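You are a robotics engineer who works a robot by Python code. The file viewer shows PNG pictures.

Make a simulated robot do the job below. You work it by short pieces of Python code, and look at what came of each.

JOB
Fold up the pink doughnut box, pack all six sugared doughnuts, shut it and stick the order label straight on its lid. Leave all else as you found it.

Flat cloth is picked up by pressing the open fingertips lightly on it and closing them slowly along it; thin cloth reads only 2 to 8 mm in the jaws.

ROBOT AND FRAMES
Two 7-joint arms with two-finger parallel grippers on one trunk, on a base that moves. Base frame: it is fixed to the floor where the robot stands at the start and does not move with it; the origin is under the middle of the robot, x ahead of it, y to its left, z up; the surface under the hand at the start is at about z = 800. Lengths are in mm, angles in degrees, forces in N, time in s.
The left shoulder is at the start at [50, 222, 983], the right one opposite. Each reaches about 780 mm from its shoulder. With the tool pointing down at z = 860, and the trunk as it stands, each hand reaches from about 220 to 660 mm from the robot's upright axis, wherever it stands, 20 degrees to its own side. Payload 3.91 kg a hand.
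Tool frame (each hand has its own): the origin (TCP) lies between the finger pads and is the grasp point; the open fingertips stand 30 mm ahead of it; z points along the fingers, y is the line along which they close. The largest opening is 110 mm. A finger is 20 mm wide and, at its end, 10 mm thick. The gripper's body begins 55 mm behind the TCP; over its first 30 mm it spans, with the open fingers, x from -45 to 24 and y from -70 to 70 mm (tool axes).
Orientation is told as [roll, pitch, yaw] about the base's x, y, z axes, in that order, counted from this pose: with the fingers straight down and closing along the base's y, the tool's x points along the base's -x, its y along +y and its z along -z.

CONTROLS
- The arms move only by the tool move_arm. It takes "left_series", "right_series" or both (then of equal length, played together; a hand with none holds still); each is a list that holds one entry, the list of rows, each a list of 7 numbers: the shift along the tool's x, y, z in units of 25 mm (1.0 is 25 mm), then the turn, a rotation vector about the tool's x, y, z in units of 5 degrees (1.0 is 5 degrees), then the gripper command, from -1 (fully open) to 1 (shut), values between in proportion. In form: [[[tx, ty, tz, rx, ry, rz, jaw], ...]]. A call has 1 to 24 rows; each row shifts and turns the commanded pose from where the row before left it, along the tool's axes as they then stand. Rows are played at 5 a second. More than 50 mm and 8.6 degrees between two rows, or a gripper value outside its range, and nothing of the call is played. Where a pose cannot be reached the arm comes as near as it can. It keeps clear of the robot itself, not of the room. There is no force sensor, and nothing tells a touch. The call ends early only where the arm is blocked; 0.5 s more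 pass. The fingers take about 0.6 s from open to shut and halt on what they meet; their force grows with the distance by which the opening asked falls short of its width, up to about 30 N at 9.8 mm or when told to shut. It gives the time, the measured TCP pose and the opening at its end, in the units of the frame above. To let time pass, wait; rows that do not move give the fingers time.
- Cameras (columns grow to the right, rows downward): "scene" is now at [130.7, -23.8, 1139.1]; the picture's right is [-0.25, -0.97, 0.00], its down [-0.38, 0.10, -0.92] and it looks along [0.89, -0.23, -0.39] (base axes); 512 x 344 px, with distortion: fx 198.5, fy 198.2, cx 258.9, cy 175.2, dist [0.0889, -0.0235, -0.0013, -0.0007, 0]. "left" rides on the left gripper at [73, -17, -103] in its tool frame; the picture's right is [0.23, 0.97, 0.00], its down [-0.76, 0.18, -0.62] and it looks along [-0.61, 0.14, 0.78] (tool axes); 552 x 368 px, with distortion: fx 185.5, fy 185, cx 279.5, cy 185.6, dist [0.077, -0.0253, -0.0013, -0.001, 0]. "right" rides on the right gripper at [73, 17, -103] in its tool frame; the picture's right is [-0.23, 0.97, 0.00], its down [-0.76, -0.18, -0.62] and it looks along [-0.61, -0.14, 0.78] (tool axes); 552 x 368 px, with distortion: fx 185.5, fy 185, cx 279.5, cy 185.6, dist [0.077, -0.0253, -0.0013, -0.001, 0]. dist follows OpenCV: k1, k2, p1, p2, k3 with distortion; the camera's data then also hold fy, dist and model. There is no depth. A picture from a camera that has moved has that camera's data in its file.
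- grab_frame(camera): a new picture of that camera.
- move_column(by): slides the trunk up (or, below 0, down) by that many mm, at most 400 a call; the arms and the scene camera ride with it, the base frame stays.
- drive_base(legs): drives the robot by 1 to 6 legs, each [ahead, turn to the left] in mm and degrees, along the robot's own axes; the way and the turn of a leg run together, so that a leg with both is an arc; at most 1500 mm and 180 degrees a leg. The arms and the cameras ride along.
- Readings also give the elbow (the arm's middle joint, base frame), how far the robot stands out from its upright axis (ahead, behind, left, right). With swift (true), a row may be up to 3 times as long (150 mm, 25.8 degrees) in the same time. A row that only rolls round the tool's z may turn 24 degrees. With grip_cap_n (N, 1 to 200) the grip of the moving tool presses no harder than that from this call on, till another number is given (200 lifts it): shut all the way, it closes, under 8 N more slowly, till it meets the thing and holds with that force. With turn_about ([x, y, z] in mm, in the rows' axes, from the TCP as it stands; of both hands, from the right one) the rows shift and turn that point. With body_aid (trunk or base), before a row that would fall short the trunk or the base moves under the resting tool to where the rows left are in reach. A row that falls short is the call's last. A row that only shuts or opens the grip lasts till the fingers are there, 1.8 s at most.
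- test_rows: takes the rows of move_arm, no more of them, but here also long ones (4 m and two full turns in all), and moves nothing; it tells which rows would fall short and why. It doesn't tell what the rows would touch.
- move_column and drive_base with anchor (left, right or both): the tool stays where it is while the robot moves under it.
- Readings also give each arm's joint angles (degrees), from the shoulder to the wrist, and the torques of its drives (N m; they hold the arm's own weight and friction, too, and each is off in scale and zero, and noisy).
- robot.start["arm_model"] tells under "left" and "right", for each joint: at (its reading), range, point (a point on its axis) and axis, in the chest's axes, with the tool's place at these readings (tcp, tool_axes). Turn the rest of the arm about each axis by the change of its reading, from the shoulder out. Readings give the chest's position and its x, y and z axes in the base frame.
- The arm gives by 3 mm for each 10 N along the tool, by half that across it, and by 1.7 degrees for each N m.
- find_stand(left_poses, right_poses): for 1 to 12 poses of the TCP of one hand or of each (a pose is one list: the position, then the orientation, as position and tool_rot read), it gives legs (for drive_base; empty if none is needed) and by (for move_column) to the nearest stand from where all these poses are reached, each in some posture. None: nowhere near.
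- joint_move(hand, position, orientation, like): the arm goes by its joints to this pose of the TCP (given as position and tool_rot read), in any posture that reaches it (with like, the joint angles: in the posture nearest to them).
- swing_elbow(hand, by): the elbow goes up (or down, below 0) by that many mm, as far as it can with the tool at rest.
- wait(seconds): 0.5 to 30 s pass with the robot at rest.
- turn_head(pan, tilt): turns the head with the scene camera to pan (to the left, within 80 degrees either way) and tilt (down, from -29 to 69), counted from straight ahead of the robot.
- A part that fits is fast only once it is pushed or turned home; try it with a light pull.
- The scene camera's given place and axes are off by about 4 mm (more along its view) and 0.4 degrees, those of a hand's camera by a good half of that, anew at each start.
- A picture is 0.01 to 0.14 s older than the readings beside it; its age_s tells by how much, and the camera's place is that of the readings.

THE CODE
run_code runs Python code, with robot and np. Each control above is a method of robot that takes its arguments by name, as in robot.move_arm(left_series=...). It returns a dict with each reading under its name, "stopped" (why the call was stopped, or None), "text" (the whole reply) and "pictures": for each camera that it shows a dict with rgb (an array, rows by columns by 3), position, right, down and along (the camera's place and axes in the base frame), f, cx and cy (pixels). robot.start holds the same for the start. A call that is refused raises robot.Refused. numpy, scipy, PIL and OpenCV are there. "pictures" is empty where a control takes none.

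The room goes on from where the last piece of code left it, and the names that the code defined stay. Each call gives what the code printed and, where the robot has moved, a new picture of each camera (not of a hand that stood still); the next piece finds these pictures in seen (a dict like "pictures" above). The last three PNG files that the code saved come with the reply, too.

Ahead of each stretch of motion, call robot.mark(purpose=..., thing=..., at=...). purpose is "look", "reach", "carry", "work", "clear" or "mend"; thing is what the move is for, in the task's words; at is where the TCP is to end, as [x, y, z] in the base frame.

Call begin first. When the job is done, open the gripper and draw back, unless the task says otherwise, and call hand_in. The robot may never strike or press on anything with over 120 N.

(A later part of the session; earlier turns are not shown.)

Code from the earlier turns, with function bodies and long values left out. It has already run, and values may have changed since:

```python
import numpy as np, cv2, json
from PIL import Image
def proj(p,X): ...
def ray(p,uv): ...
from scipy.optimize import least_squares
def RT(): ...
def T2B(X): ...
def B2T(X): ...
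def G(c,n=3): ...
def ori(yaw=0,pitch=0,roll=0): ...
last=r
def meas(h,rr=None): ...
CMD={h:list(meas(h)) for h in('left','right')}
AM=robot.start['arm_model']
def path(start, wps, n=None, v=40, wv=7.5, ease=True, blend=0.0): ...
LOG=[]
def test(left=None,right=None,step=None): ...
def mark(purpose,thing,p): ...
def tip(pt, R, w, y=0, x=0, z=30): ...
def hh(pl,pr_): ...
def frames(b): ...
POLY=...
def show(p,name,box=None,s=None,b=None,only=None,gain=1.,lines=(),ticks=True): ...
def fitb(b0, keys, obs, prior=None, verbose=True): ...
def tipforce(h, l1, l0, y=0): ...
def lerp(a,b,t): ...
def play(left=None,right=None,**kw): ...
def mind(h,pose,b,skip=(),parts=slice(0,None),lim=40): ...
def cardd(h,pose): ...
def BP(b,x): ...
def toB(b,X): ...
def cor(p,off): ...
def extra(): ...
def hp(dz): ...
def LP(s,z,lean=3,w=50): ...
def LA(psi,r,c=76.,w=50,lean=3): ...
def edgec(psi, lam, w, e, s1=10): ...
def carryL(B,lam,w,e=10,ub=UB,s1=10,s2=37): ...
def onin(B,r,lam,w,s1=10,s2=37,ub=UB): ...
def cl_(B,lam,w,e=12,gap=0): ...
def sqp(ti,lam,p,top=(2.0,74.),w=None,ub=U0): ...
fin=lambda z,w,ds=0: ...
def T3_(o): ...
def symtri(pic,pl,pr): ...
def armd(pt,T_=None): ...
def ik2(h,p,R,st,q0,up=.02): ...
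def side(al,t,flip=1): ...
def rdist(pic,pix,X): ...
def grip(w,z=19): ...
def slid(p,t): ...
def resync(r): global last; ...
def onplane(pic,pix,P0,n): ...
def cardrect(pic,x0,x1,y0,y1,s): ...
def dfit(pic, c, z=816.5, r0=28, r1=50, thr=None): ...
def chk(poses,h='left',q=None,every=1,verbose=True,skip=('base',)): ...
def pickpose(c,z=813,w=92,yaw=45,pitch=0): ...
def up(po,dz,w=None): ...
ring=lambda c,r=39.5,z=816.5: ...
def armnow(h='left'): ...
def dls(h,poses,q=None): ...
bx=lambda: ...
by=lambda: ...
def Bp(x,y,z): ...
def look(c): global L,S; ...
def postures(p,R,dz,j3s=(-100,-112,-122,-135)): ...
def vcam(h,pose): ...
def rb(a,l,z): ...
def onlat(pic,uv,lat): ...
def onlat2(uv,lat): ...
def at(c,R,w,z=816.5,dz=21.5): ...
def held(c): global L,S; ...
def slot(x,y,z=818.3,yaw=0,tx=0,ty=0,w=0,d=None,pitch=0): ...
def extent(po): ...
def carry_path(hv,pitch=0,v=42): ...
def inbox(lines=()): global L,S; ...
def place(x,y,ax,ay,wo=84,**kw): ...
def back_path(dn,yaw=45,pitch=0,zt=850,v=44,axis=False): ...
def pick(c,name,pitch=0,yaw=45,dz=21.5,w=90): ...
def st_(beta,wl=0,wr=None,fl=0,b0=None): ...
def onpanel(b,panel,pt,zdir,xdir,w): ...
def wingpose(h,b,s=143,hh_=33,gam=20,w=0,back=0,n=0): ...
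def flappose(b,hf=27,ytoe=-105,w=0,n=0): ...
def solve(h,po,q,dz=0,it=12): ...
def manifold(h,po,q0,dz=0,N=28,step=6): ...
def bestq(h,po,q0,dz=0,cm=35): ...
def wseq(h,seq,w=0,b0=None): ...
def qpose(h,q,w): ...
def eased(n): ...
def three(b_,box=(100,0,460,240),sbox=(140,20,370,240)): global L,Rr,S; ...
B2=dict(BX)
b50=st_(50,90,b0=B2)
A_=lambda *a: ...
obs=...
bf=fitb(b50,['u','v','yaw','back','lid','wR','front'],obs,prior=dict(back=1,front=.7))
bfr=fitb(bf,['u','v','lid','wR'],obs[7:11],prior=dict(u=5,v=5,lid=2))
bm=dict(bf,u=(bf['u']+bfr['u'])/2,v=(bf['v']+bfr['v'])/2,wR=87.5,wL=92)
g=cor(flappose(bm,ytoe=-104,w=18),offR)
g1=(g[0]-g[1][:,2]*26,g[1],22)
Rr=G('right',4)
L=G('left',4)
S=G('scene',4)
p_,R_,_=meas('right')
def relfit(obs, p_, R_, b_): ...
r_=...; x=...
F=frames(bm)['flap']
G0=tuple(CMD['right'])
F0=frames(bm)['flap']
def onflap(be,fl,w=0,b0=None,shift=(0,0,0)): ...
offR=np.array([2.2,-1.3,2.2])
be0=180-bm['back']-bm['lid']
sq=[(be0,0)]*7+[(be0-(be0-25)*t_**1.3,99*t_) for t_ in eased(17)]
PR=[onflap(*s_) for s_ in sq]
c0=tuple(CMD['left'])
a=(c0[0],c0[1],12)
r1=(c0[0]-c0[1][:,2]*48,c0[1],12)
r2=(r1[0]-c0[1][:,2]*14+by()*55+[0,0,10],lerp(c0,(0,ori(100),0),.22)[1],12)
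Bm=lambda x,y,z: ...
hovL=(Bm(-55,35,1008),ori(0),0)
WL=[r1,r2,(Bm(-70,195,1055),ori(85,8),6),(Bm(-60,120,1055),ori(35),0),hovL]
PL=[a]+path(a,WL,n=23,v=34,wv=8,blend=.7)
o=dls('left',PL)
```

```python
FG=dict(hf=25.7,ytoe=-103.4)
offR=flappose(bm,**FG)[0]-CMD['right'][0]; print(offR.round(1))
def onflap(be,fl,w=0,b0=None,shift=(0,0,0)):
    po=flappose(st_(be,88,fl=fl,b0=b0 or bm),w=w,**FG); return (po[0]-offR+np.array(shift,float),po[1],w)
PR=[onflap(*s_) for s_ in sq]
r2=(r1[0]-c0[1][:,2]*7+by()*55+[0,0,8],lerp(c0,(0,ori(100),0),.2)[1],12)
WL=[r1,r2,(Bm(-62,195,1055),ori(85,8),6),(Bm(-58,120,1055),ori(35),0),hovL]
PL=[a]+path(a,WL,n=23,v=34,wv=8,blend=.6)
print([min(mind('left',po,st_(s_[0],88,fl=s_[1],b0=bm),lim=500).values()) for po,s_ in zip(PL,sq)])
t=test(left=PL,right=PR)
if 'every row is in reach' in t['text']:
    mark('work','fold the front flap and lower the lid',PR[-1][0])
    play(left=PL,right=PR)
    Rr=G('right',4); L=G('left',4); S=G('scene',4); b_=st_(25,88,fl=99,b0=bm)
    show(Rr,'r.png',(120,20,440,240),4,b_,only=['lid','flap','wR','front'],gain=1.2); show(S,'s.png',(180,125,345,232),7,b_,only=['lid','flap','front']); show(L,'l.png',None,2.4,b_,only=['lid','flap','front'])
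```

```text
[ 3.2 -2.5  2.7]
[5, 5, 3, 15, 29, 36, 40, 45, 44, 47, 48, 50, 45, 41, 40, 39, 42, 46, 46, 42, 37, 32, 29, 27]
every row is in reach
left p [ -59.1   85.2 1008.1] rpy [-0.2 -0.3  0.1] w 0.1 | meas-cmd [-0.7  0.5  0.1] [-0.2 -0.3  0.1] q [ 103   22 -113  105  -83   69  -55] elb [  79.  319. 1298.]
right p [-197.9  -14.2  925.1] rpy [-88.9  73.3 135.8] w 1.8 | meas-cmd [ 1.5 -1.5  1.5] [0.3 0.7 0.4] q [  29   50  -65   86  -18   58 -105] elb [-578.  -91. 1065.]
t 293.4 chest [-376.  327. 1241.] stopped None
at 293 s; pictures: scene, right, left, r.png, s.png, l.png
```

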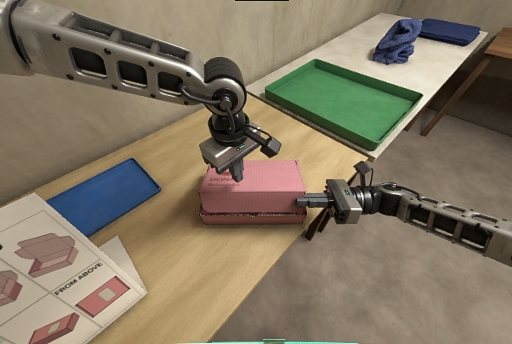

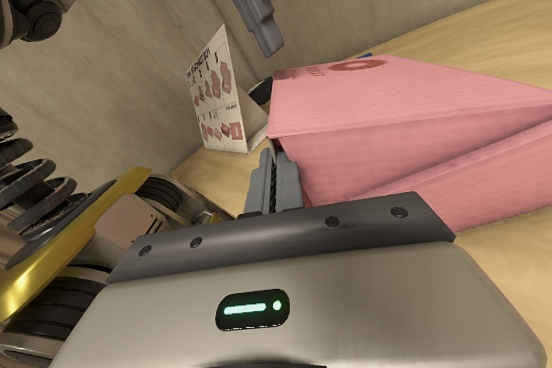

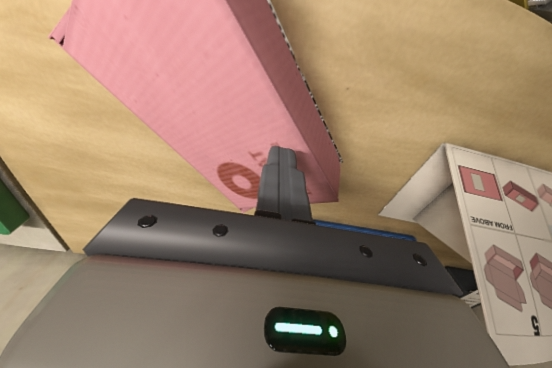

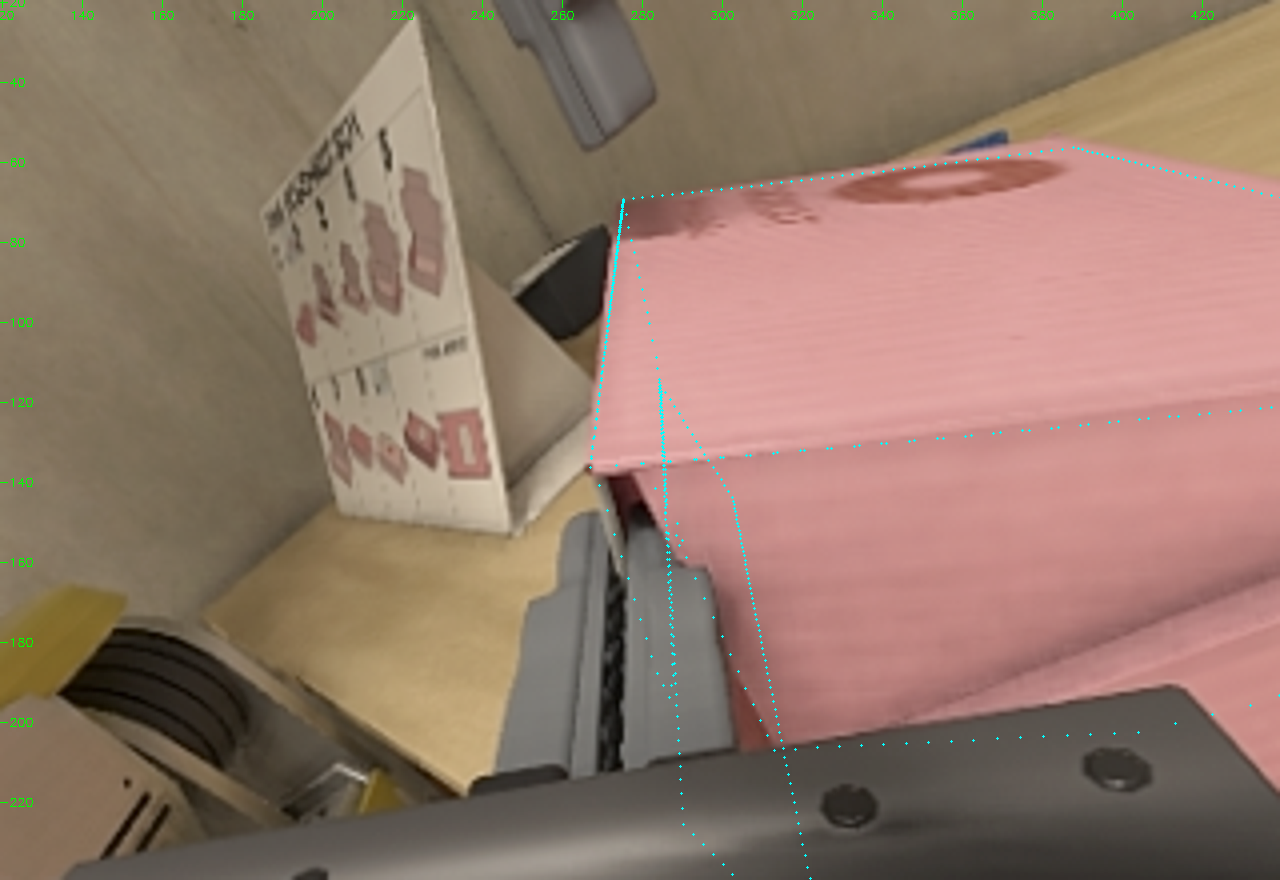

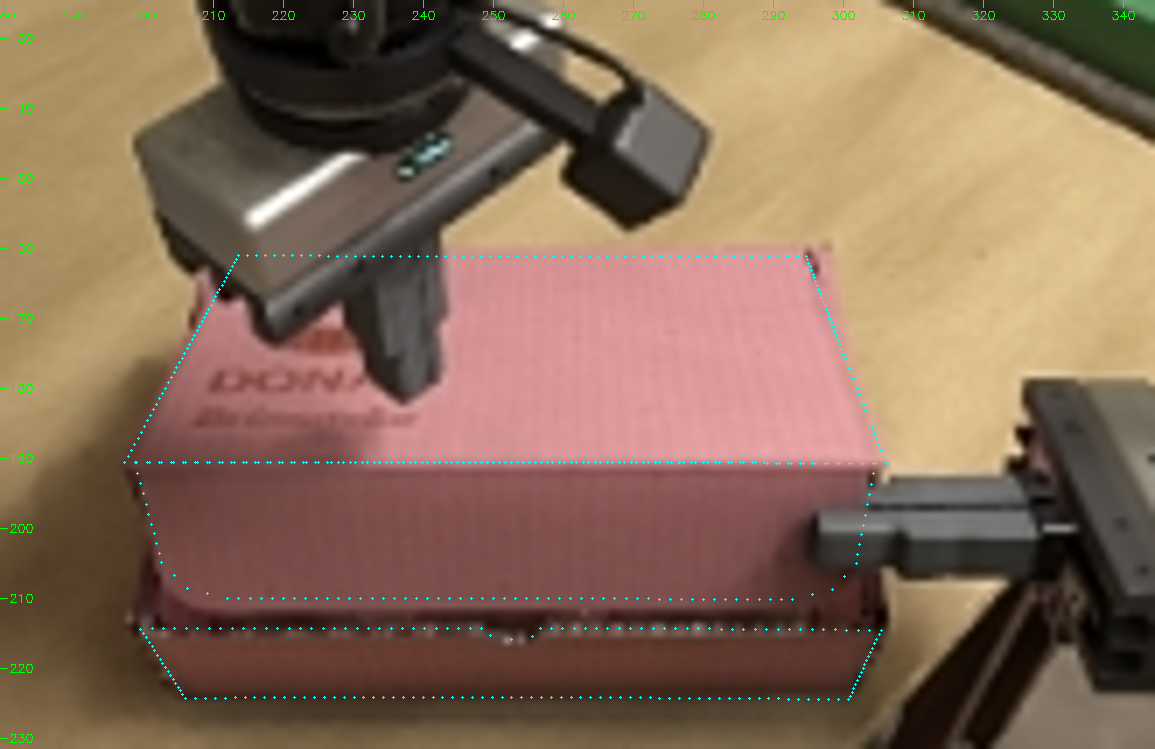

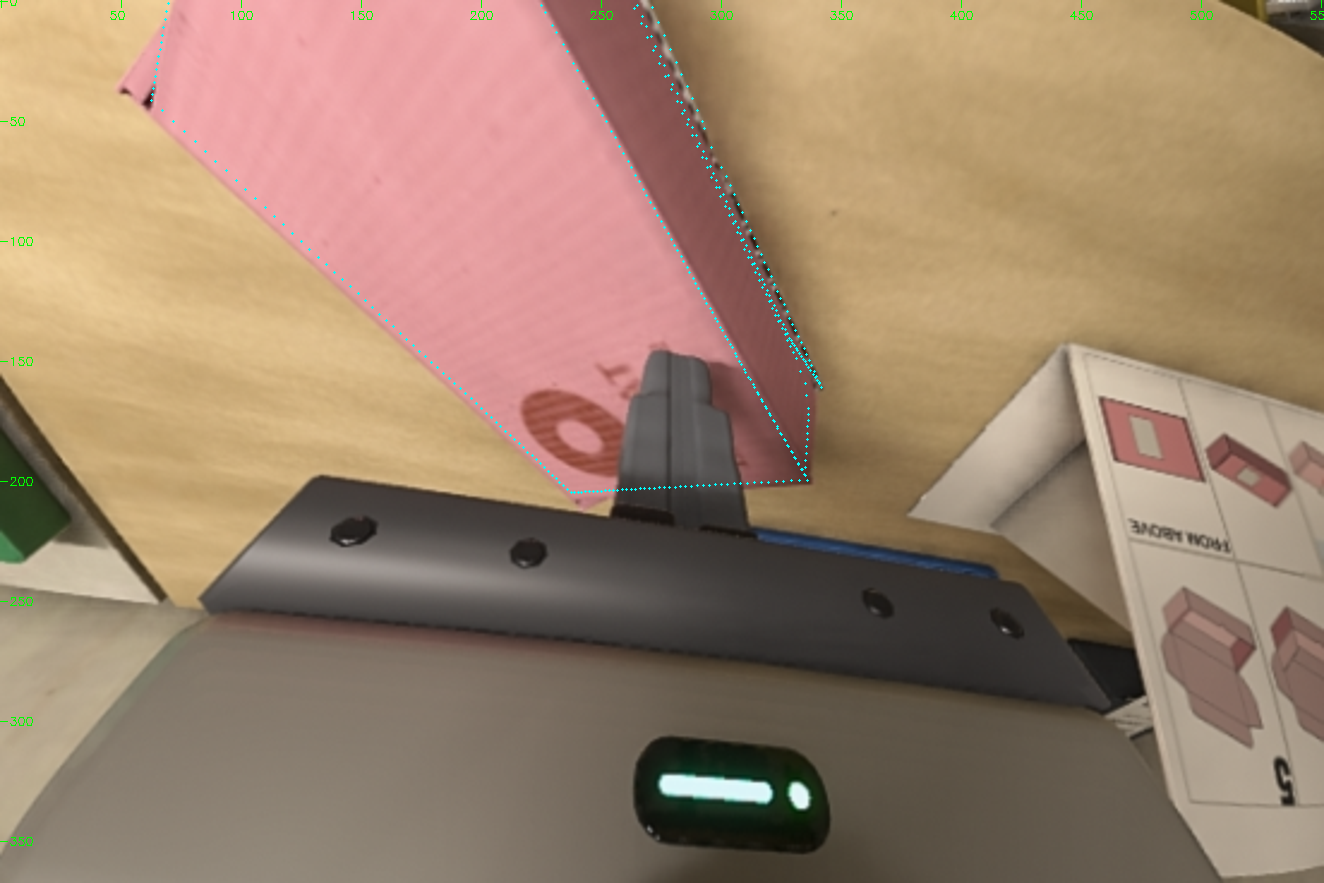

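```python
show(L,'l.png',(215,0,355,210),5.5,gain=1.2); show(S,'s.png',(190,180,320,230),10,gain=1.3)
```

```text
at 293 s; pictures: l.png, s.png
```

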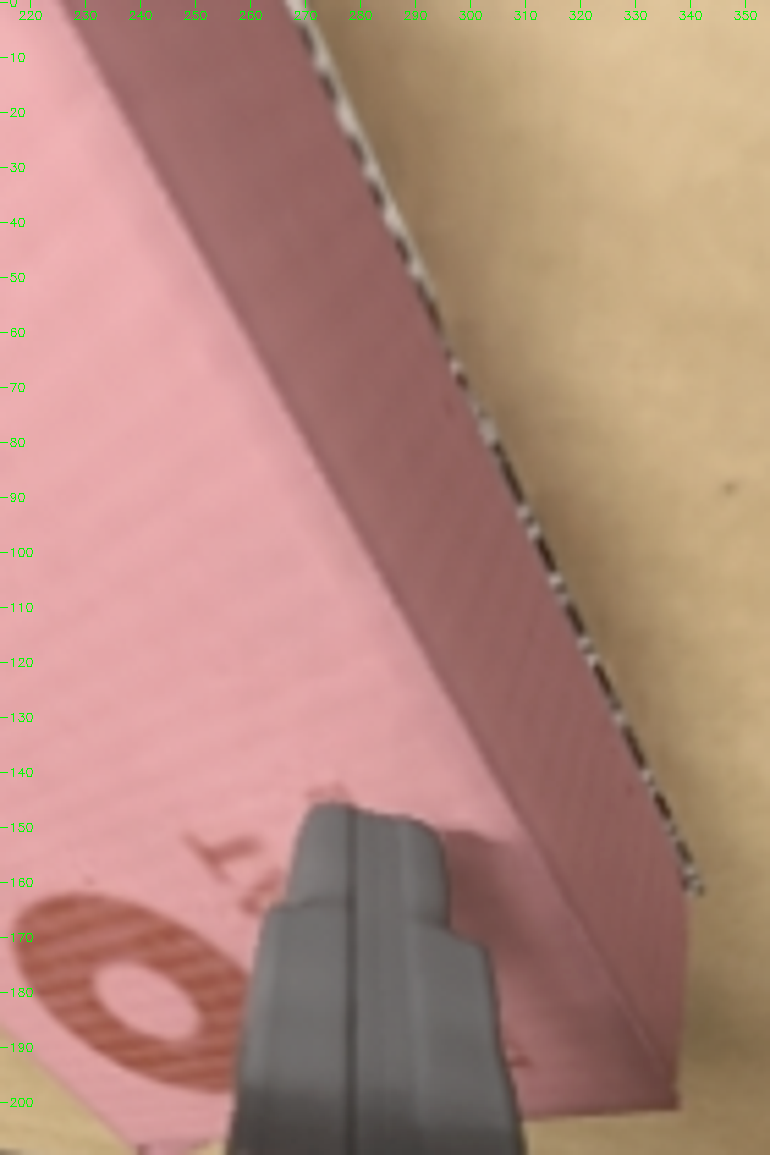

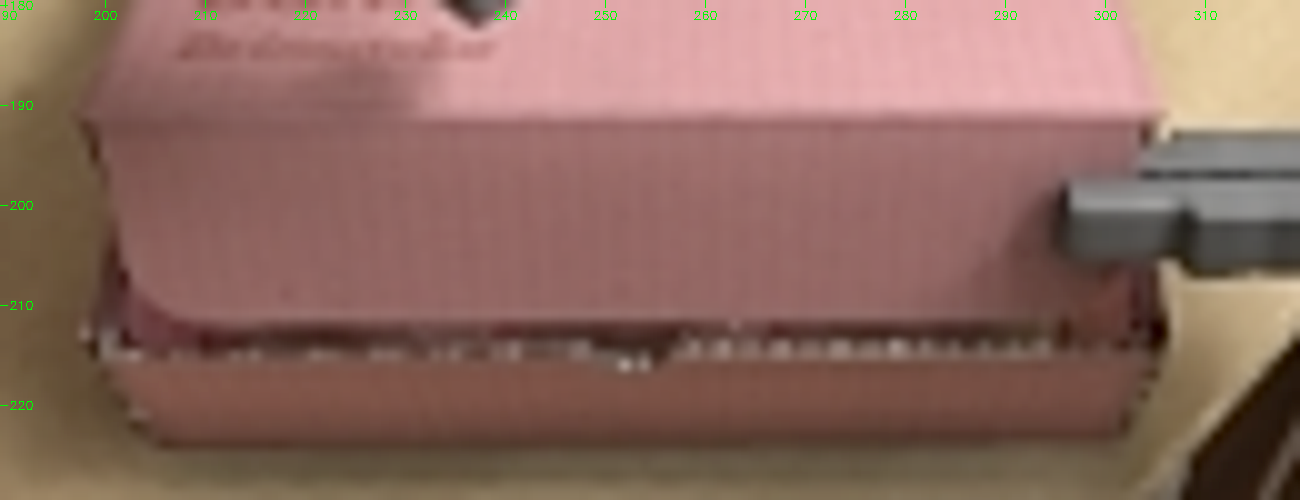

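```python
PR=[onflap(24.5,101),onflap(23.6,103),onflap(23,103.5)]
play(right=PR)
Rr=G('right',4); L=G('left',4); S=G('scene',4)
show(L,'l.png',(215,0,355,210),5.5,gain=1.2); show(S,'s.png',(190,180,320,230),10,gain=1.3); show(Rr,'r.png',(240,110,340,220),9,gain=1.3)
```

```text
left p [ -58.6   84.3 1007.1] rpy [-0.2 -0.2  0.2] w 0.1 | meas-cmd [-0.3 -0.5 -0.9] [-0.2 -0.2  0.2] q [ 103   22 -113  105  -83   69  -55] elb [  80.  321. 1297.]
right p [-197.1  -14.4  918.8] rpy [-88.4  79.7 136.2] w 1.8 | meas-cmd [ 2.  -1.5  1.6] [0.4 0.8 0.2] q [  27   50  -64   85  -20   59 -112] elb [-578.  -89. 1062.]
t 295.1 chest [-376.  327. 1241.] stopped None
at 295 s; pictures: scene, right, l.png, s.png, r.png
```

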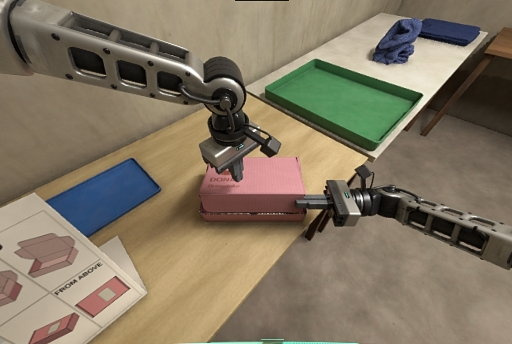

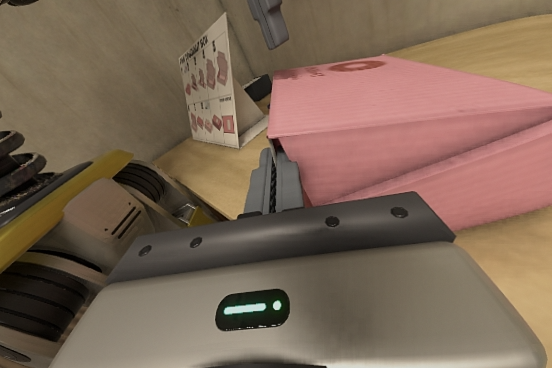

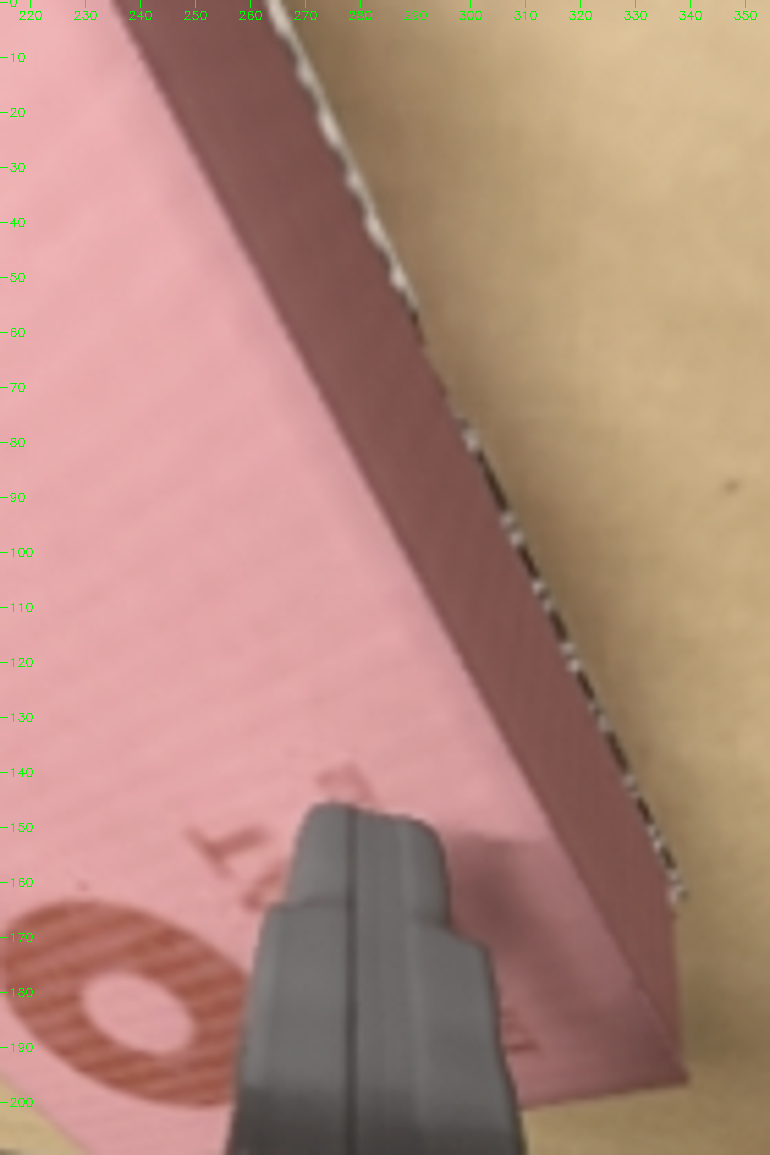

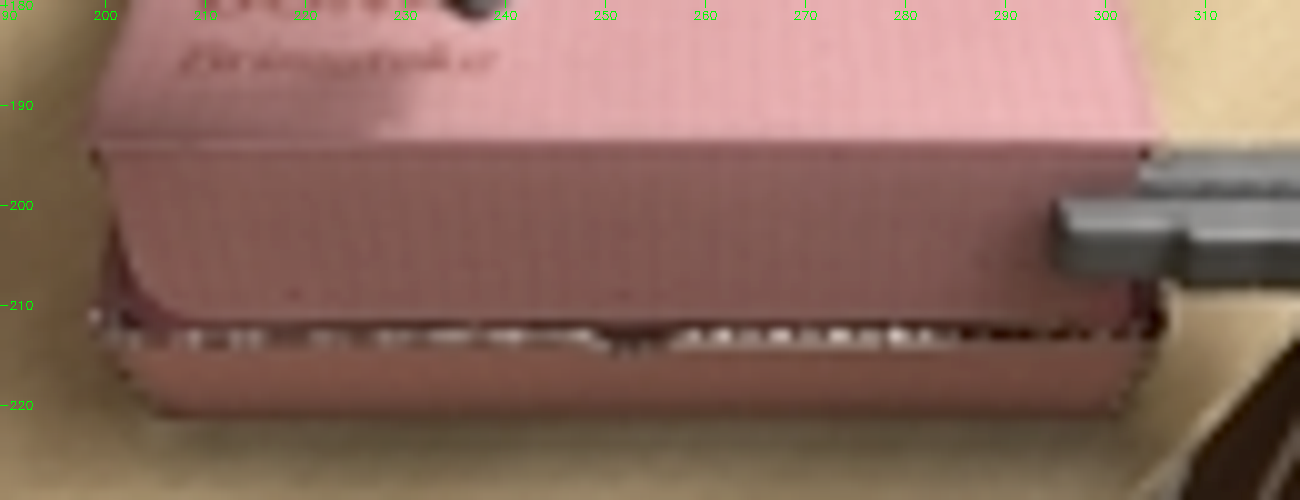

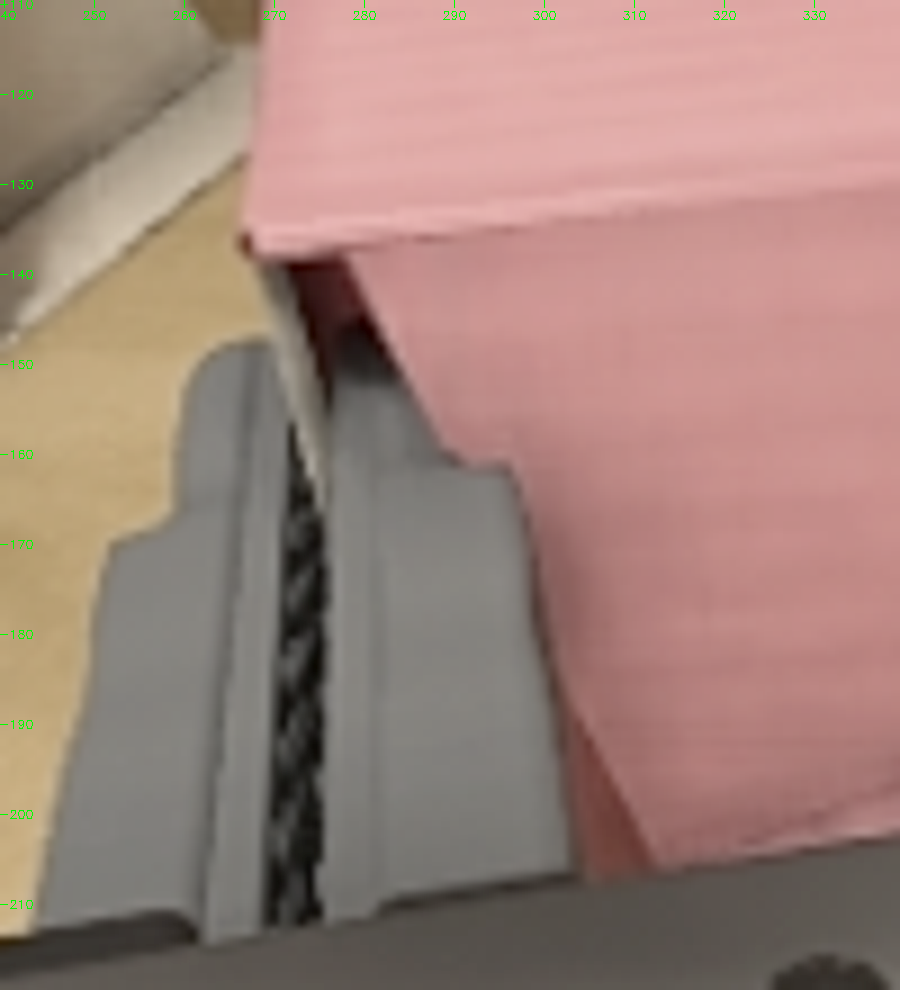

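```python
p_,R_,w_=meas('right')
for nm,x in (('thin upper corner z=0',(10,w_/2+10,0)),('thin upper z=5',(10,w_/2+10,5)),('thin upper z=30',(10,w_/2+10,30)),('thick upper z=0',(11,w_/2+15,0)),('thick upper z=-50',(11,w_/2+15,-50)),('pad upper z=0',(10,w_/2,0))):
    print(nm,proj(Rr,T2B(p_+R_@np.array(x)))[0].round(1))
o=R_.T@(B2T(Rr['position'])-p_)
for z in (1,3,5):
    out=[]
    for uv in ((266.5,136),(278.3,137.3),(283,147.5),(288.5,159),(312.3,205.5),(330,130.7+1.3)):
        d=R_.T@(ray(Rr,uv)[0]@RT()); out.append((o+d*(z-o[2])/d[2])[:2].round(1).tolist())
    print(z,out)
print('camera in box frame',toB(bm,B2T(L['position'])).round())
show(L,'l.png',(275,35,320,100),16,gain=1.3); show(Rr,'r.png',(220,40,552,250),4,gain=1.2)
print(last['right_joint torques'],LOG[-2]['right_joint torques'],LOG[-3]['right_joint torques'])
```

```text
thin upper corner z=0 [291.1 159.6]
thin upper z=5 [290.8 155.9]
thin upper z=30 [289.3 140.2]
thick upper z=0 [298.2 156.9]
thick upper z=-50 [307. 212.]
pad upper z=0 [276.6 162.5]
1 [[29.4, -0.9], [26.9, 6.0], [19.5, 7.4], [10.3, 9.2], [-37.4, 19.7], [23.0, 37.4]]
3 [[28.5, -1.2], [26.0, 5.8], [18.5, 7.2], [9.1, 9.1], [-39.4, 19.7], [22.0, 37.8]]
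5 [[27.7, -1.6], [25.2, 5.6], [17.5, 7.0], [8.0, 8.9], [-41.5, 19.8], [21.1, 38.1]]
camera in box frame [[-95. -30. 308.]]
[7.29, 5.67, 3.9, 3.01, 0.79, 0.78, -0.23] [7.18, 5.27, 3.68, 1.89, 0.52, 0.21, -0.29] [6.33, 3.99, 3.31, 1.69, 0.19, 0.51, 0.26]
at 295 s; pictures: l.png, r.png
```

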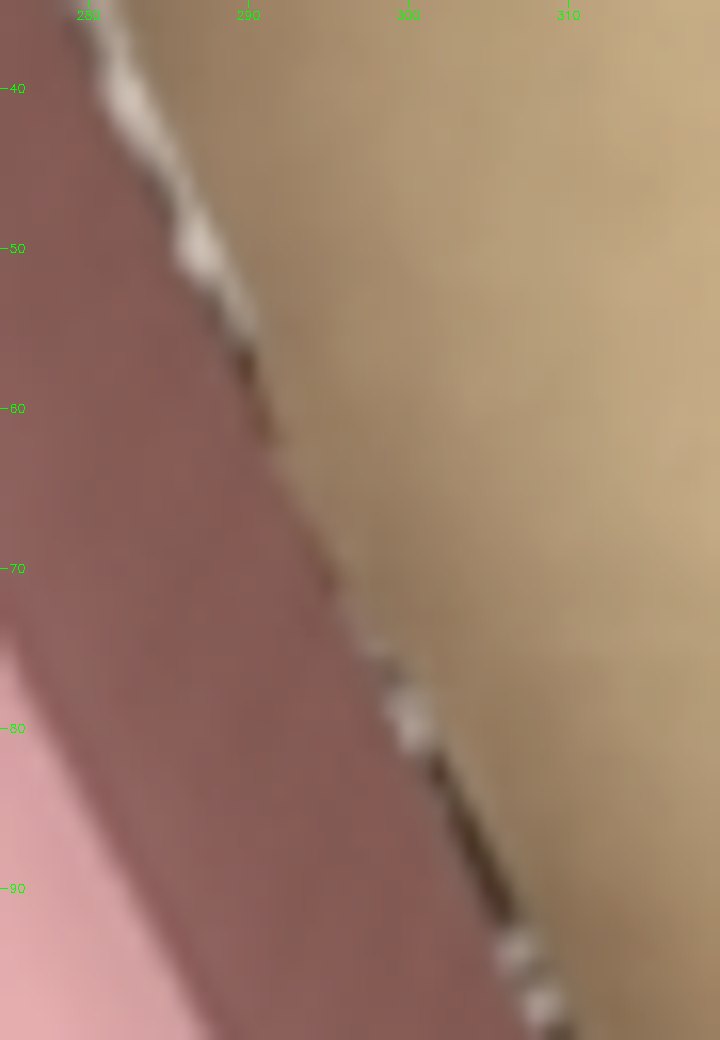

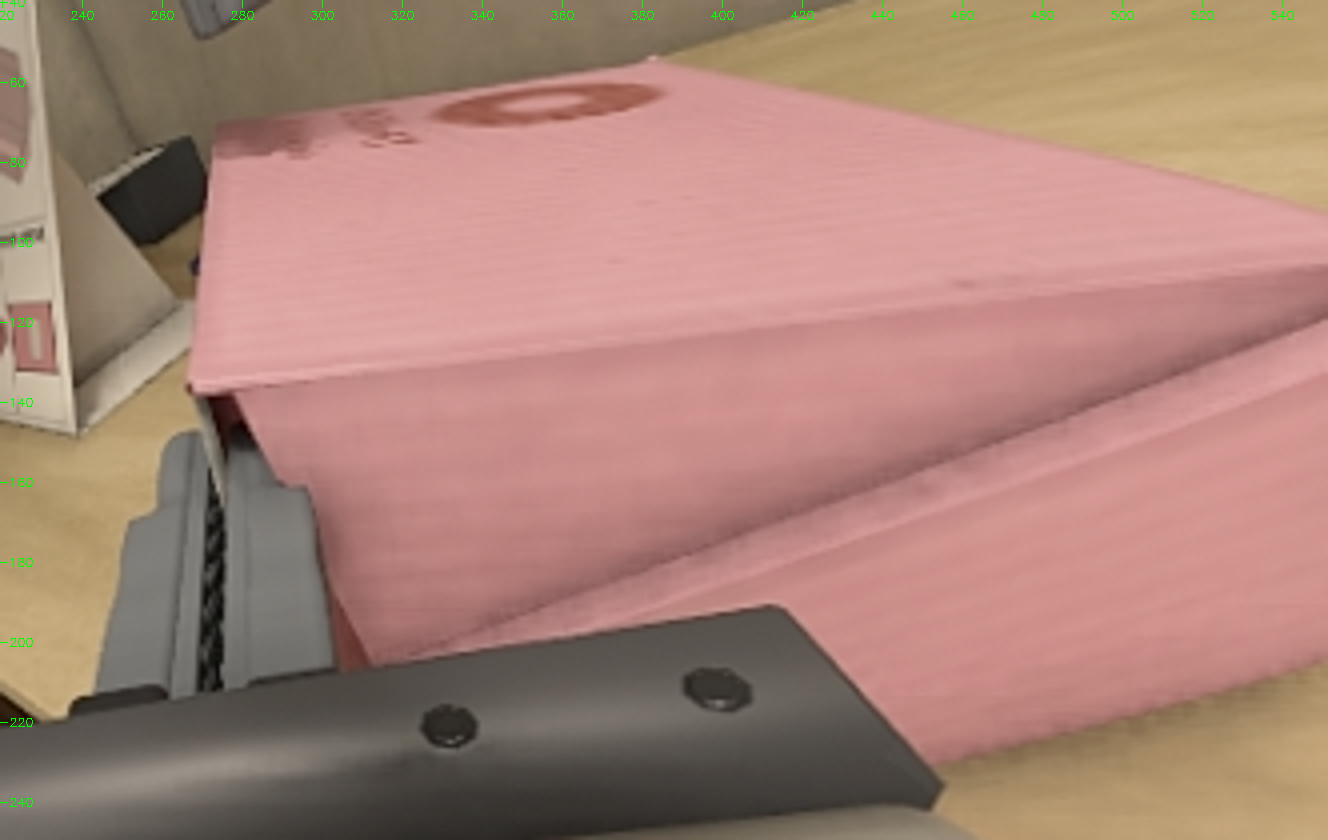

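```python
L8=G('left',12)
def boxview(pic,z,xr,yr,s=8,b_=None):
    b_=b_ or bm; xs=np.arange(xr[1],xr[0],-1/s); ys=np.arange(yr[1],yr[0],-1/s*2); X,Y=np.meshgrid(xs,ys,indexing='ij'); F=frames(b_)['base']
    P_=np.c_[X.ravel(),Y.ravel(),np.full(X.size,z)]@F[:3,:3].T+F[:3,3]; uv=proj(pic,T2B(P_)).astype(np.float32)
    return cv2.remap(pic['rgb'].astype(np.float32),uv[:,0].reshape(X.shape),uv[:,1].reshape(X.shape),cv2.INTER_CUBIC),xs,ys
im,xs,ys=boxview(L8,73,(-102,-55),(-100,150))
Image.fromarray(np.clip((im-60)*2.6,0,255).astype(np.uint8)).save('a.png')
for y0,y1 in ((-70,-20),(-5,5),(20,60),(60,100),(108,118),(122,130)):
    pr=im[:,(ys>y0)&(ys<y1)].mean(1); print((y0,y1),[(round(x,1),int(v[0]),int(v[1])) for x,v in zip(xs[::6],pr[::6]) if -99<x<-78])
```

```text
(-70, -20) [(np.float64(-78.2), 105, 64), (np.float64(-79.0), 103, 63), (np.float64(-79.8), 101, 62), (np.float64(-80.5), 100, 61), (np.float64(-81.2), 98, 60), (np.float64(-82.0), 97, 59), (np.float64(-82.8), 95, 58), (np.float64(-83.5), 94, 57), (np.float64(-84.2), 93, 57), (np.float64(-85.0), 91, 56), (np.float64(-85.8), 90, 55), (np.float64(-86.5), 89, 54), (np.float64(-87.2), 87, 53), (np.float64(-88.0), 86, 53), (np.float64(-88.8), 84, 52), (np.float64(-89.5), 81, 50), (np.float64(-90.2), 77, 52), (np.float64(-91.0), 87, 68), (np.float64(-91.8), 109, 95), (np.float64(-92.5), 120, 108), (np.float64(-93.2), 103, 89), (np.float64(-94.0), 85, 68), (np.float64(-94.8), 83, 65), (np.float64(-95.5), 84, 65), (np.float64(-96.2), 84, 65), (np.float64(-97.0), 85, 66), (np.float64(-97.8), 85, 66), (np.float64(-98.5), 85, 65)]
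(-5, 5) [(np.float64(-78.2), 117, 71), (np.float64(-79.0), 115, 70), (np.float64(-79.8), 115, 70), (np.float64(-80.5), 115, 70), (np.float64(-81.2), 115, 70), (np.float64(-82.0), 114, 69), (np.float64(-82.8), 114, 69), (np.float64(-83.5), 114, 69), (np.float64(-84.2), 114, 69), (np.float64(-85.0), 114, 69), (np.float64(-85.8), 114, 69), (np.float64(-86.5), 113, 68), (np.float64(-87.2), 113, 69), (np.float64(-88.0), 113, 69), (np.float64(-88.8), 112, 68), (np.float64(-89.5), 111, 69), (np.float64(-90.2), 108, 69), (np.float64(-91.0), 109, 74), (np.float64(-91.8), 119, 86), (np.float64(-92.5), 128, 97), (np.float64(-93.2), 131, 101), (np.float64(-94.0), 131, 101), (np.float64(-94.8), 132, 102), (np.float64(-95.5), 133, 103), (np.float64(-96.2), 135, 105), (np.float64(-97.0), 137, 107), (np.float64(-97.8), 140, 110), (np.float64(-98.5), 143, 112)]
(20, 60) [(np.float64(-78.2), 116, 71), (np.float64(-79.0), 115, 70), (np.float64(-79.8), 115, 70), (np.float64(-80.5), 115, 70), (np.float64(-81.2), 114, 69), (np.float64(-82.0), 114, 70), (np.float64(-82.8), 114, 70), (np.float64(-83.5), 114, 69), (np.float64(-84.2), 114, 69), (np.float64(-85.0), 113, 69), (np.float64(-85.8), 113, 68), (np.float64(-86.5), 113, 69), (np.float64(-87.2), 113, 69), (np.float64(-88.0), 113, 69), (np.float64(-88.8), 113, 69), (np.float64(-89.5), 112, 70), (np.float64(-90.2), 110, 73), (np.float64(-91.0), 107, 75), (np.float64(-91.8), 95, 71), (np.float64(-92.5), 84, 64), (np.float64(-93.2), 92, 72), (np.float64(-94.0), 109, 87), (np.float64(-94.8), 117, 92), (np.float64(-95.5), 118, 92), (np.float64(-96.2), 120, 92), (np.float64(-97.0), 121, 93), (np.float64(-97.8), 124, 95), (np.float64(-98.5), 127, 98)]
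(60, 100) [(np.float64(-78.2), 115, 69), (np.float64(-79.0), 114, 69), (np.float64(-79.8), 114, 69), (np.float64(-80.5), 114, 69), (np.float64(-81.2), 114, 69), (np.float64(-82.0), 114, 69), (np.float64(-82.8), 113, 69), (np.float64(-83.5), 113, 69), (np.float64(-84.2), 113, 68), (np.float64(-85.0), 113, 68), (np.float64(-85.8), 113, 68), (np.float64(-86.5), 113, 68), (np.float64(-87.2), 113, 69), (np.float64(-88.0), 113, 69), (np.float64(-88.8), 112, 69), (np.float64(-89.5), 111, 69), (np.float64(-90.2), 110, 72), (np.float64(-91.0), 108, 76), (np.float64(-91.8), 102, 75), (np.float64(-92.5), 95, 73), (np.float64(-93.2), 99, 78), (np.float64(-94.0), 112, 90), (np.float64(-94.8), 121, 97), (np.float64(-95.5), 125, 98), (np.float64(-96.2), 126, 98), (np.float64(-97.0), 127, 99), (np.float64(-97.8), 129, 101), (np.float64(-98.5), 132, 104)]
(108, 118) [(np.float64(-78.2), 114, 69), (np.float64(-79.0), 113, 68), (np.float64(-79.8), 112, 68), (np.float64(-80.5), 112, 68), (np.float64(-81.2), 111, 67), (np.float64(-82.0), 111, 67), (np.float64(-82.8), 111, 67), (np.float64(-83.5), 112, 67), (np.float64(-84.2), 112, 68), (np.float64(-85.0), 113, 69), (np.float64(-85.8), 113, 69), (np.float64(-86.5), 113, 69), (np.float64(-87.2), 113, 69), (np.float64(-88.0), 113, 69), (np.float64(-88.8), 112, 69), (np.float64(-89.5), 109, 69), (np.float64(-90.2), 108, 72), (np.float64(-91.0), 108, 78), (np.float64(-91.8), 108, 83), (np.float64(-92.5), 99, 78), (np.float64(-93.2), 98, 78), (np.float64(-94.0), 114, 93), (np.float64(-94.8), 126, 102), (np.float64(-95.5), 128, 102), (np.float64(-96.2), 130, 102), (np.float64(-97.0), 132, 104), (np.float64(-97.8), 134, 106), (np.float64(-98.5), 136, 108)]
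(122, 130) [(np.float64(-78.2), 114, 69), (np.float64(-79.0), 113, 68), (np.float64(-79.8), 112, 68), (np.float64(-80.5), 112, 68), (np.float64(-81.2), 112, 68), (np.float64(-82.0), 113, 69), (np.float64(-82.8), 113, 69), (np.float64(-83.5), 112, 68), (np.float64(-84.2), 112, 68), (np.float64(-85.0), 112, 68), (np.float64(-85.8), 112, 68), (np.float64(-86.5), 112, 68), (np.float64(-87.2), 112, 68), (np.float64(-88.0), 111, 68), (np.float64(-88.8), 109, 68), (np.float64(-89.5), 106, 68), (np.float64(-90.2), 106, 73), (np.float64(-91.0), 109, 81), (np.float64(-91.8), 106, 83), (np.float64(-92.5), 94, 74), (np.float64(-93.2), 93, 73), (np.float64(-94.0), 110, 89), (np.float64(-94.8), 128, 105), (np.float64(-95.5), 133, 108), (np.float64(-96.2), 134, 107), (np.float64(-97.0), 135, 108), (np.float64(-97.8), 137, 109), (np.float64(-98.5), 138, 111)]
at 295 s; pictures: a.png
```

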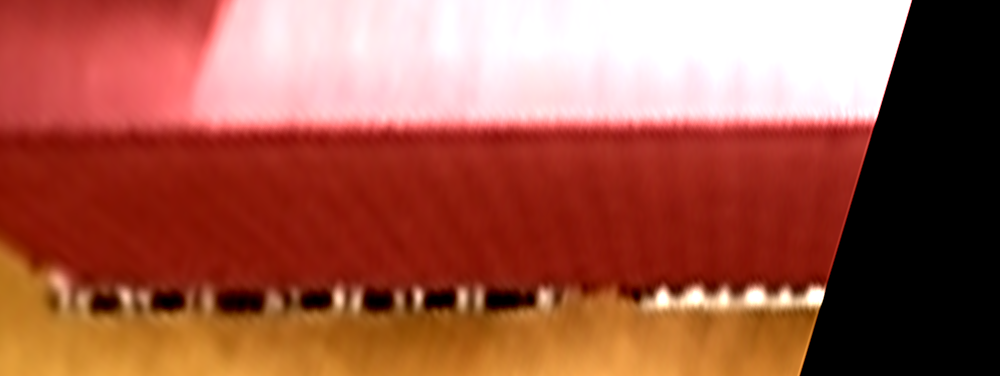

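```python
tq0=last
PR=[onflap(22,102.5,shift=bx()*.5),onflap(20.8,101.3,shift=bx()*1.2),onflap(19.6,100.3,shift=bx()*2)]
print([ (p_[0]-CMD['right'][0]).round(1) for p_ in PR])
play(right=PR)
Rr=G('right',4); L=G('left',8); S=G('scene',6)
im,xs,ys=boxview(L,73,(-106,-55),(-100,150)); Image.fromarray(np.clip((im-60)*2.2,0,255).astype(np.uint8)).save('a.png')
show(S,'s.png',(190,150,320,230),10,gain=1.3,b=st_(19.6,88,fl=96,b0=bm),only=['lid','front']); show(Rr,'r.png',(220,40,552,250),4,gain=1.2)
print(last['right_joint torques'],tipforce('right',last,tq0))
```

```text
[array([-0.5,  0.5, -2.9]), array([-1. ,  1. , -6.4]), array([ -1.2,   1.3, -10. ])]
left p [ -58.9   84.2 1007.1] rpy [-0.2 -0.3  0.2] w 0.1 | meas-cmd [-0.6 -0.5 -0.9] [-0.2 -0.3  0.2] q [ 103   22 -113  105  -83   69  -55] elb [  81.  319. 1297.]
right p [-200.   -12.5  911.2] rpy [-88.8  80.  135.8] w 1.8 | meas-cmd [ 0.4 -0.9  4. ] [0.4 0.6 0.2] q [  26   49  -64   84  -20   59 -113] elb [-577.  -86. 1061.]
t 296.2 chest [-376.  327. 1241.] stopped None
[4.84, 5.62, 1.54, 2.0, -0.28, -0.23, -0.15] [ 0.4  3.3 -7.3]
at 296 s; pictures: scene, right, a.png, s.png, r.png
```

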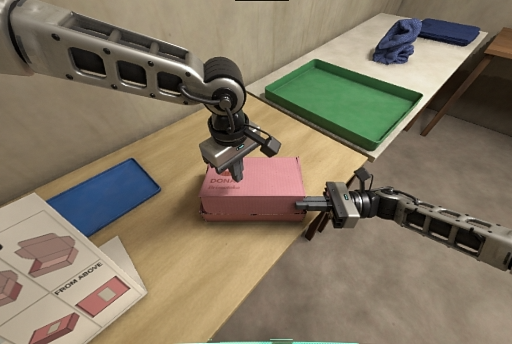

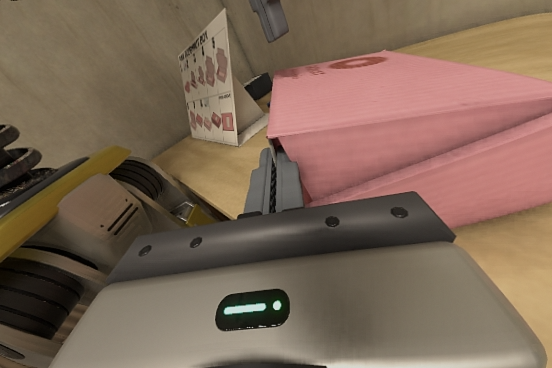

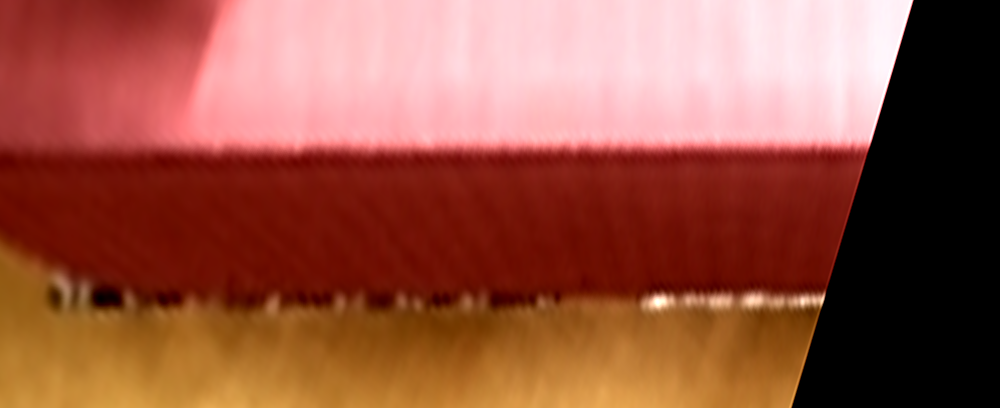

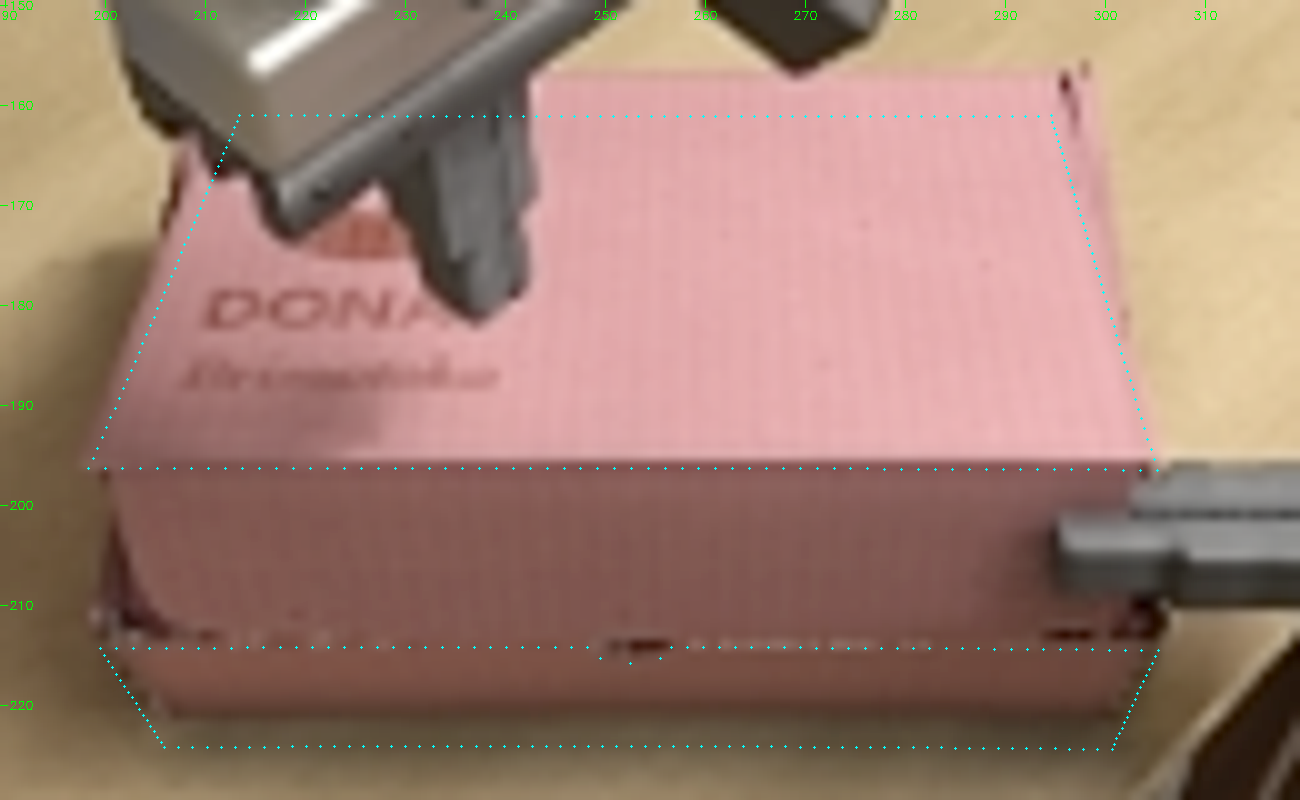

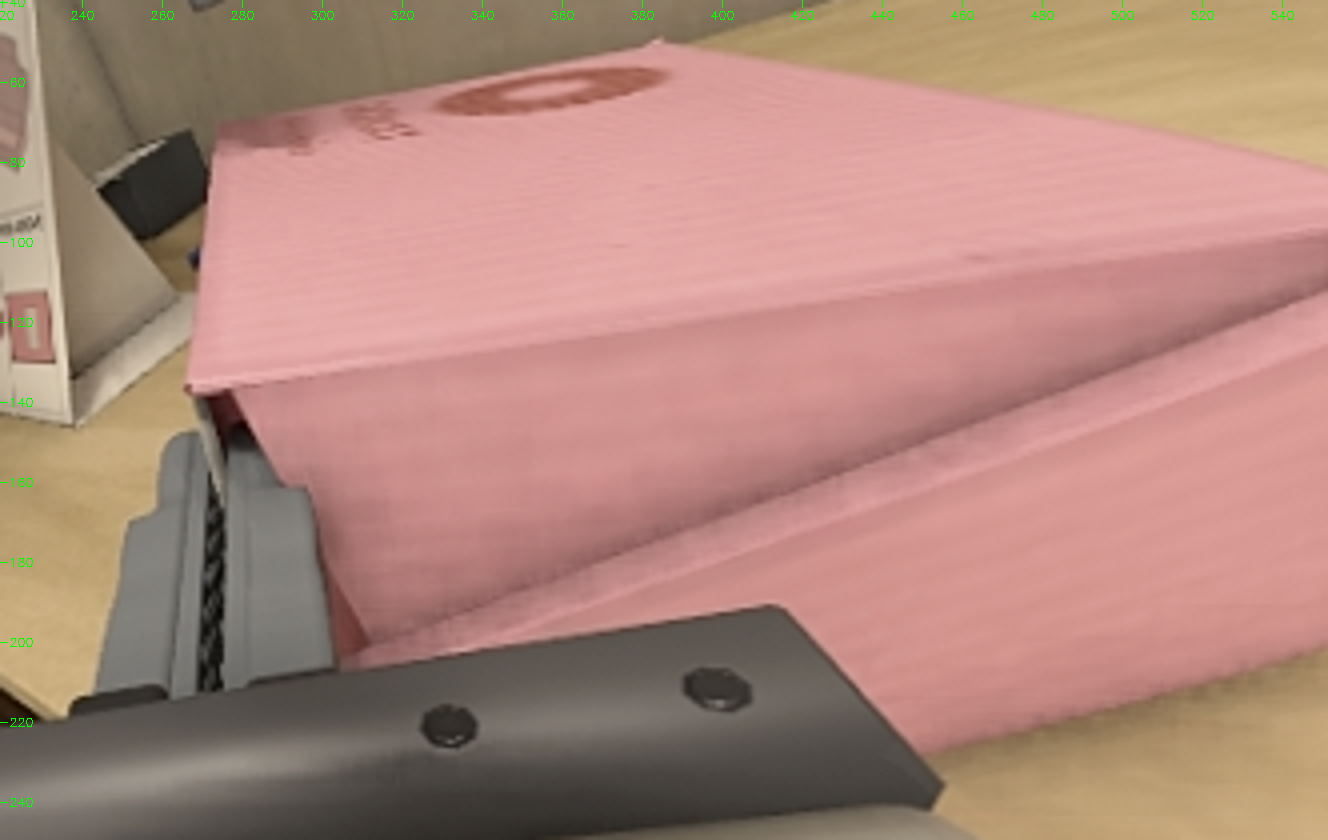

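```python
offL=np.array([-.6,-.2,-.7])
def holdL(be,press=3.,x=87,y=-20):
    zs=801.8+73+1.2+(91-(x-13))*np.tan(np.radians(be))
    return cor(tip(Bm(x,y,zs-press),ori(0),0),offL)
c0=tuple(CMD['left']); h1=holdL(23,-30)
PL=path(c0,[(Bm(30,5,985),ori(0),0),h1],v=40,blend=.7); n1=len(PL)
PL+=[holdL(23,p_) for p_ in(-20,-12,-6,-1,2,3.5)]
PR=[onflap(20.8,101.3,shift=bx()*1),onflap(22,102.5),onflap(23,103.3)]; PR+=[PR[-1]]*(len(PL)-3)
bt=dict(st_(19,88,fl=95,b0=bm),pitch=-5.5,z=811)
print([min(mind('left',po,bt,lim=500).values()) for po in PL[:n1+1]],round(hh(PL[-1],PR[-1])),dls('left',PL)[-1][0].round())
t=test(left=PL,right=PR)
if 'every row is in reach' in t['text']:
    mark('mend','hold the back of the box down while the flap is folded',PL[-1][0])
    play(left=PL,right=PR); tq1=last
    Rr=G('right',4); L=G('left',4); S=G('scene',6); b_=st_(23,88,fl=99,b0=bm)
    show(S,'s.png',(190,150,320,230),10,gain=1.3,b=b_,only=['lid','front','flap']); show(Rr,'r.png',(220,20,552,250),4,gain=1.2,b=b_,only=['lid','wR','oR']); show(S,'a.png',(190,185,320,230),10,gain=1.3)
```

```text
[47, 47, 44, 35, 25, 19, 10] 116 [  78.   -1. -100.   46.  -92.   75.  -86.]
every row is in reach
left p [  2.1 -54.9 912.9] rpy [-0.2  0.   0.2] w 0.1 | meas-cmd [-0.1  0.1  2.5] [-0.2 -0.   0.2] q [  83   -3 -112   46  -79   69  -86] elb [  -0.  217. 1200.]
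right p [-196.6  -13.6  918.3] rpy [-88.9  78.8 135. ] w 2.1 | meas-cmd [ 2.6 -0.7  1.1] [ 0.9  1.2 -0.5] q [  27   50  -63   85  -19   58 -111] elb [-578.  -87. 1059.]
t 298.9 chest [-377.  327. 1242.] stopped None
at 299 s; pictures: scene, right, left, s.png, r.png, a.png
```

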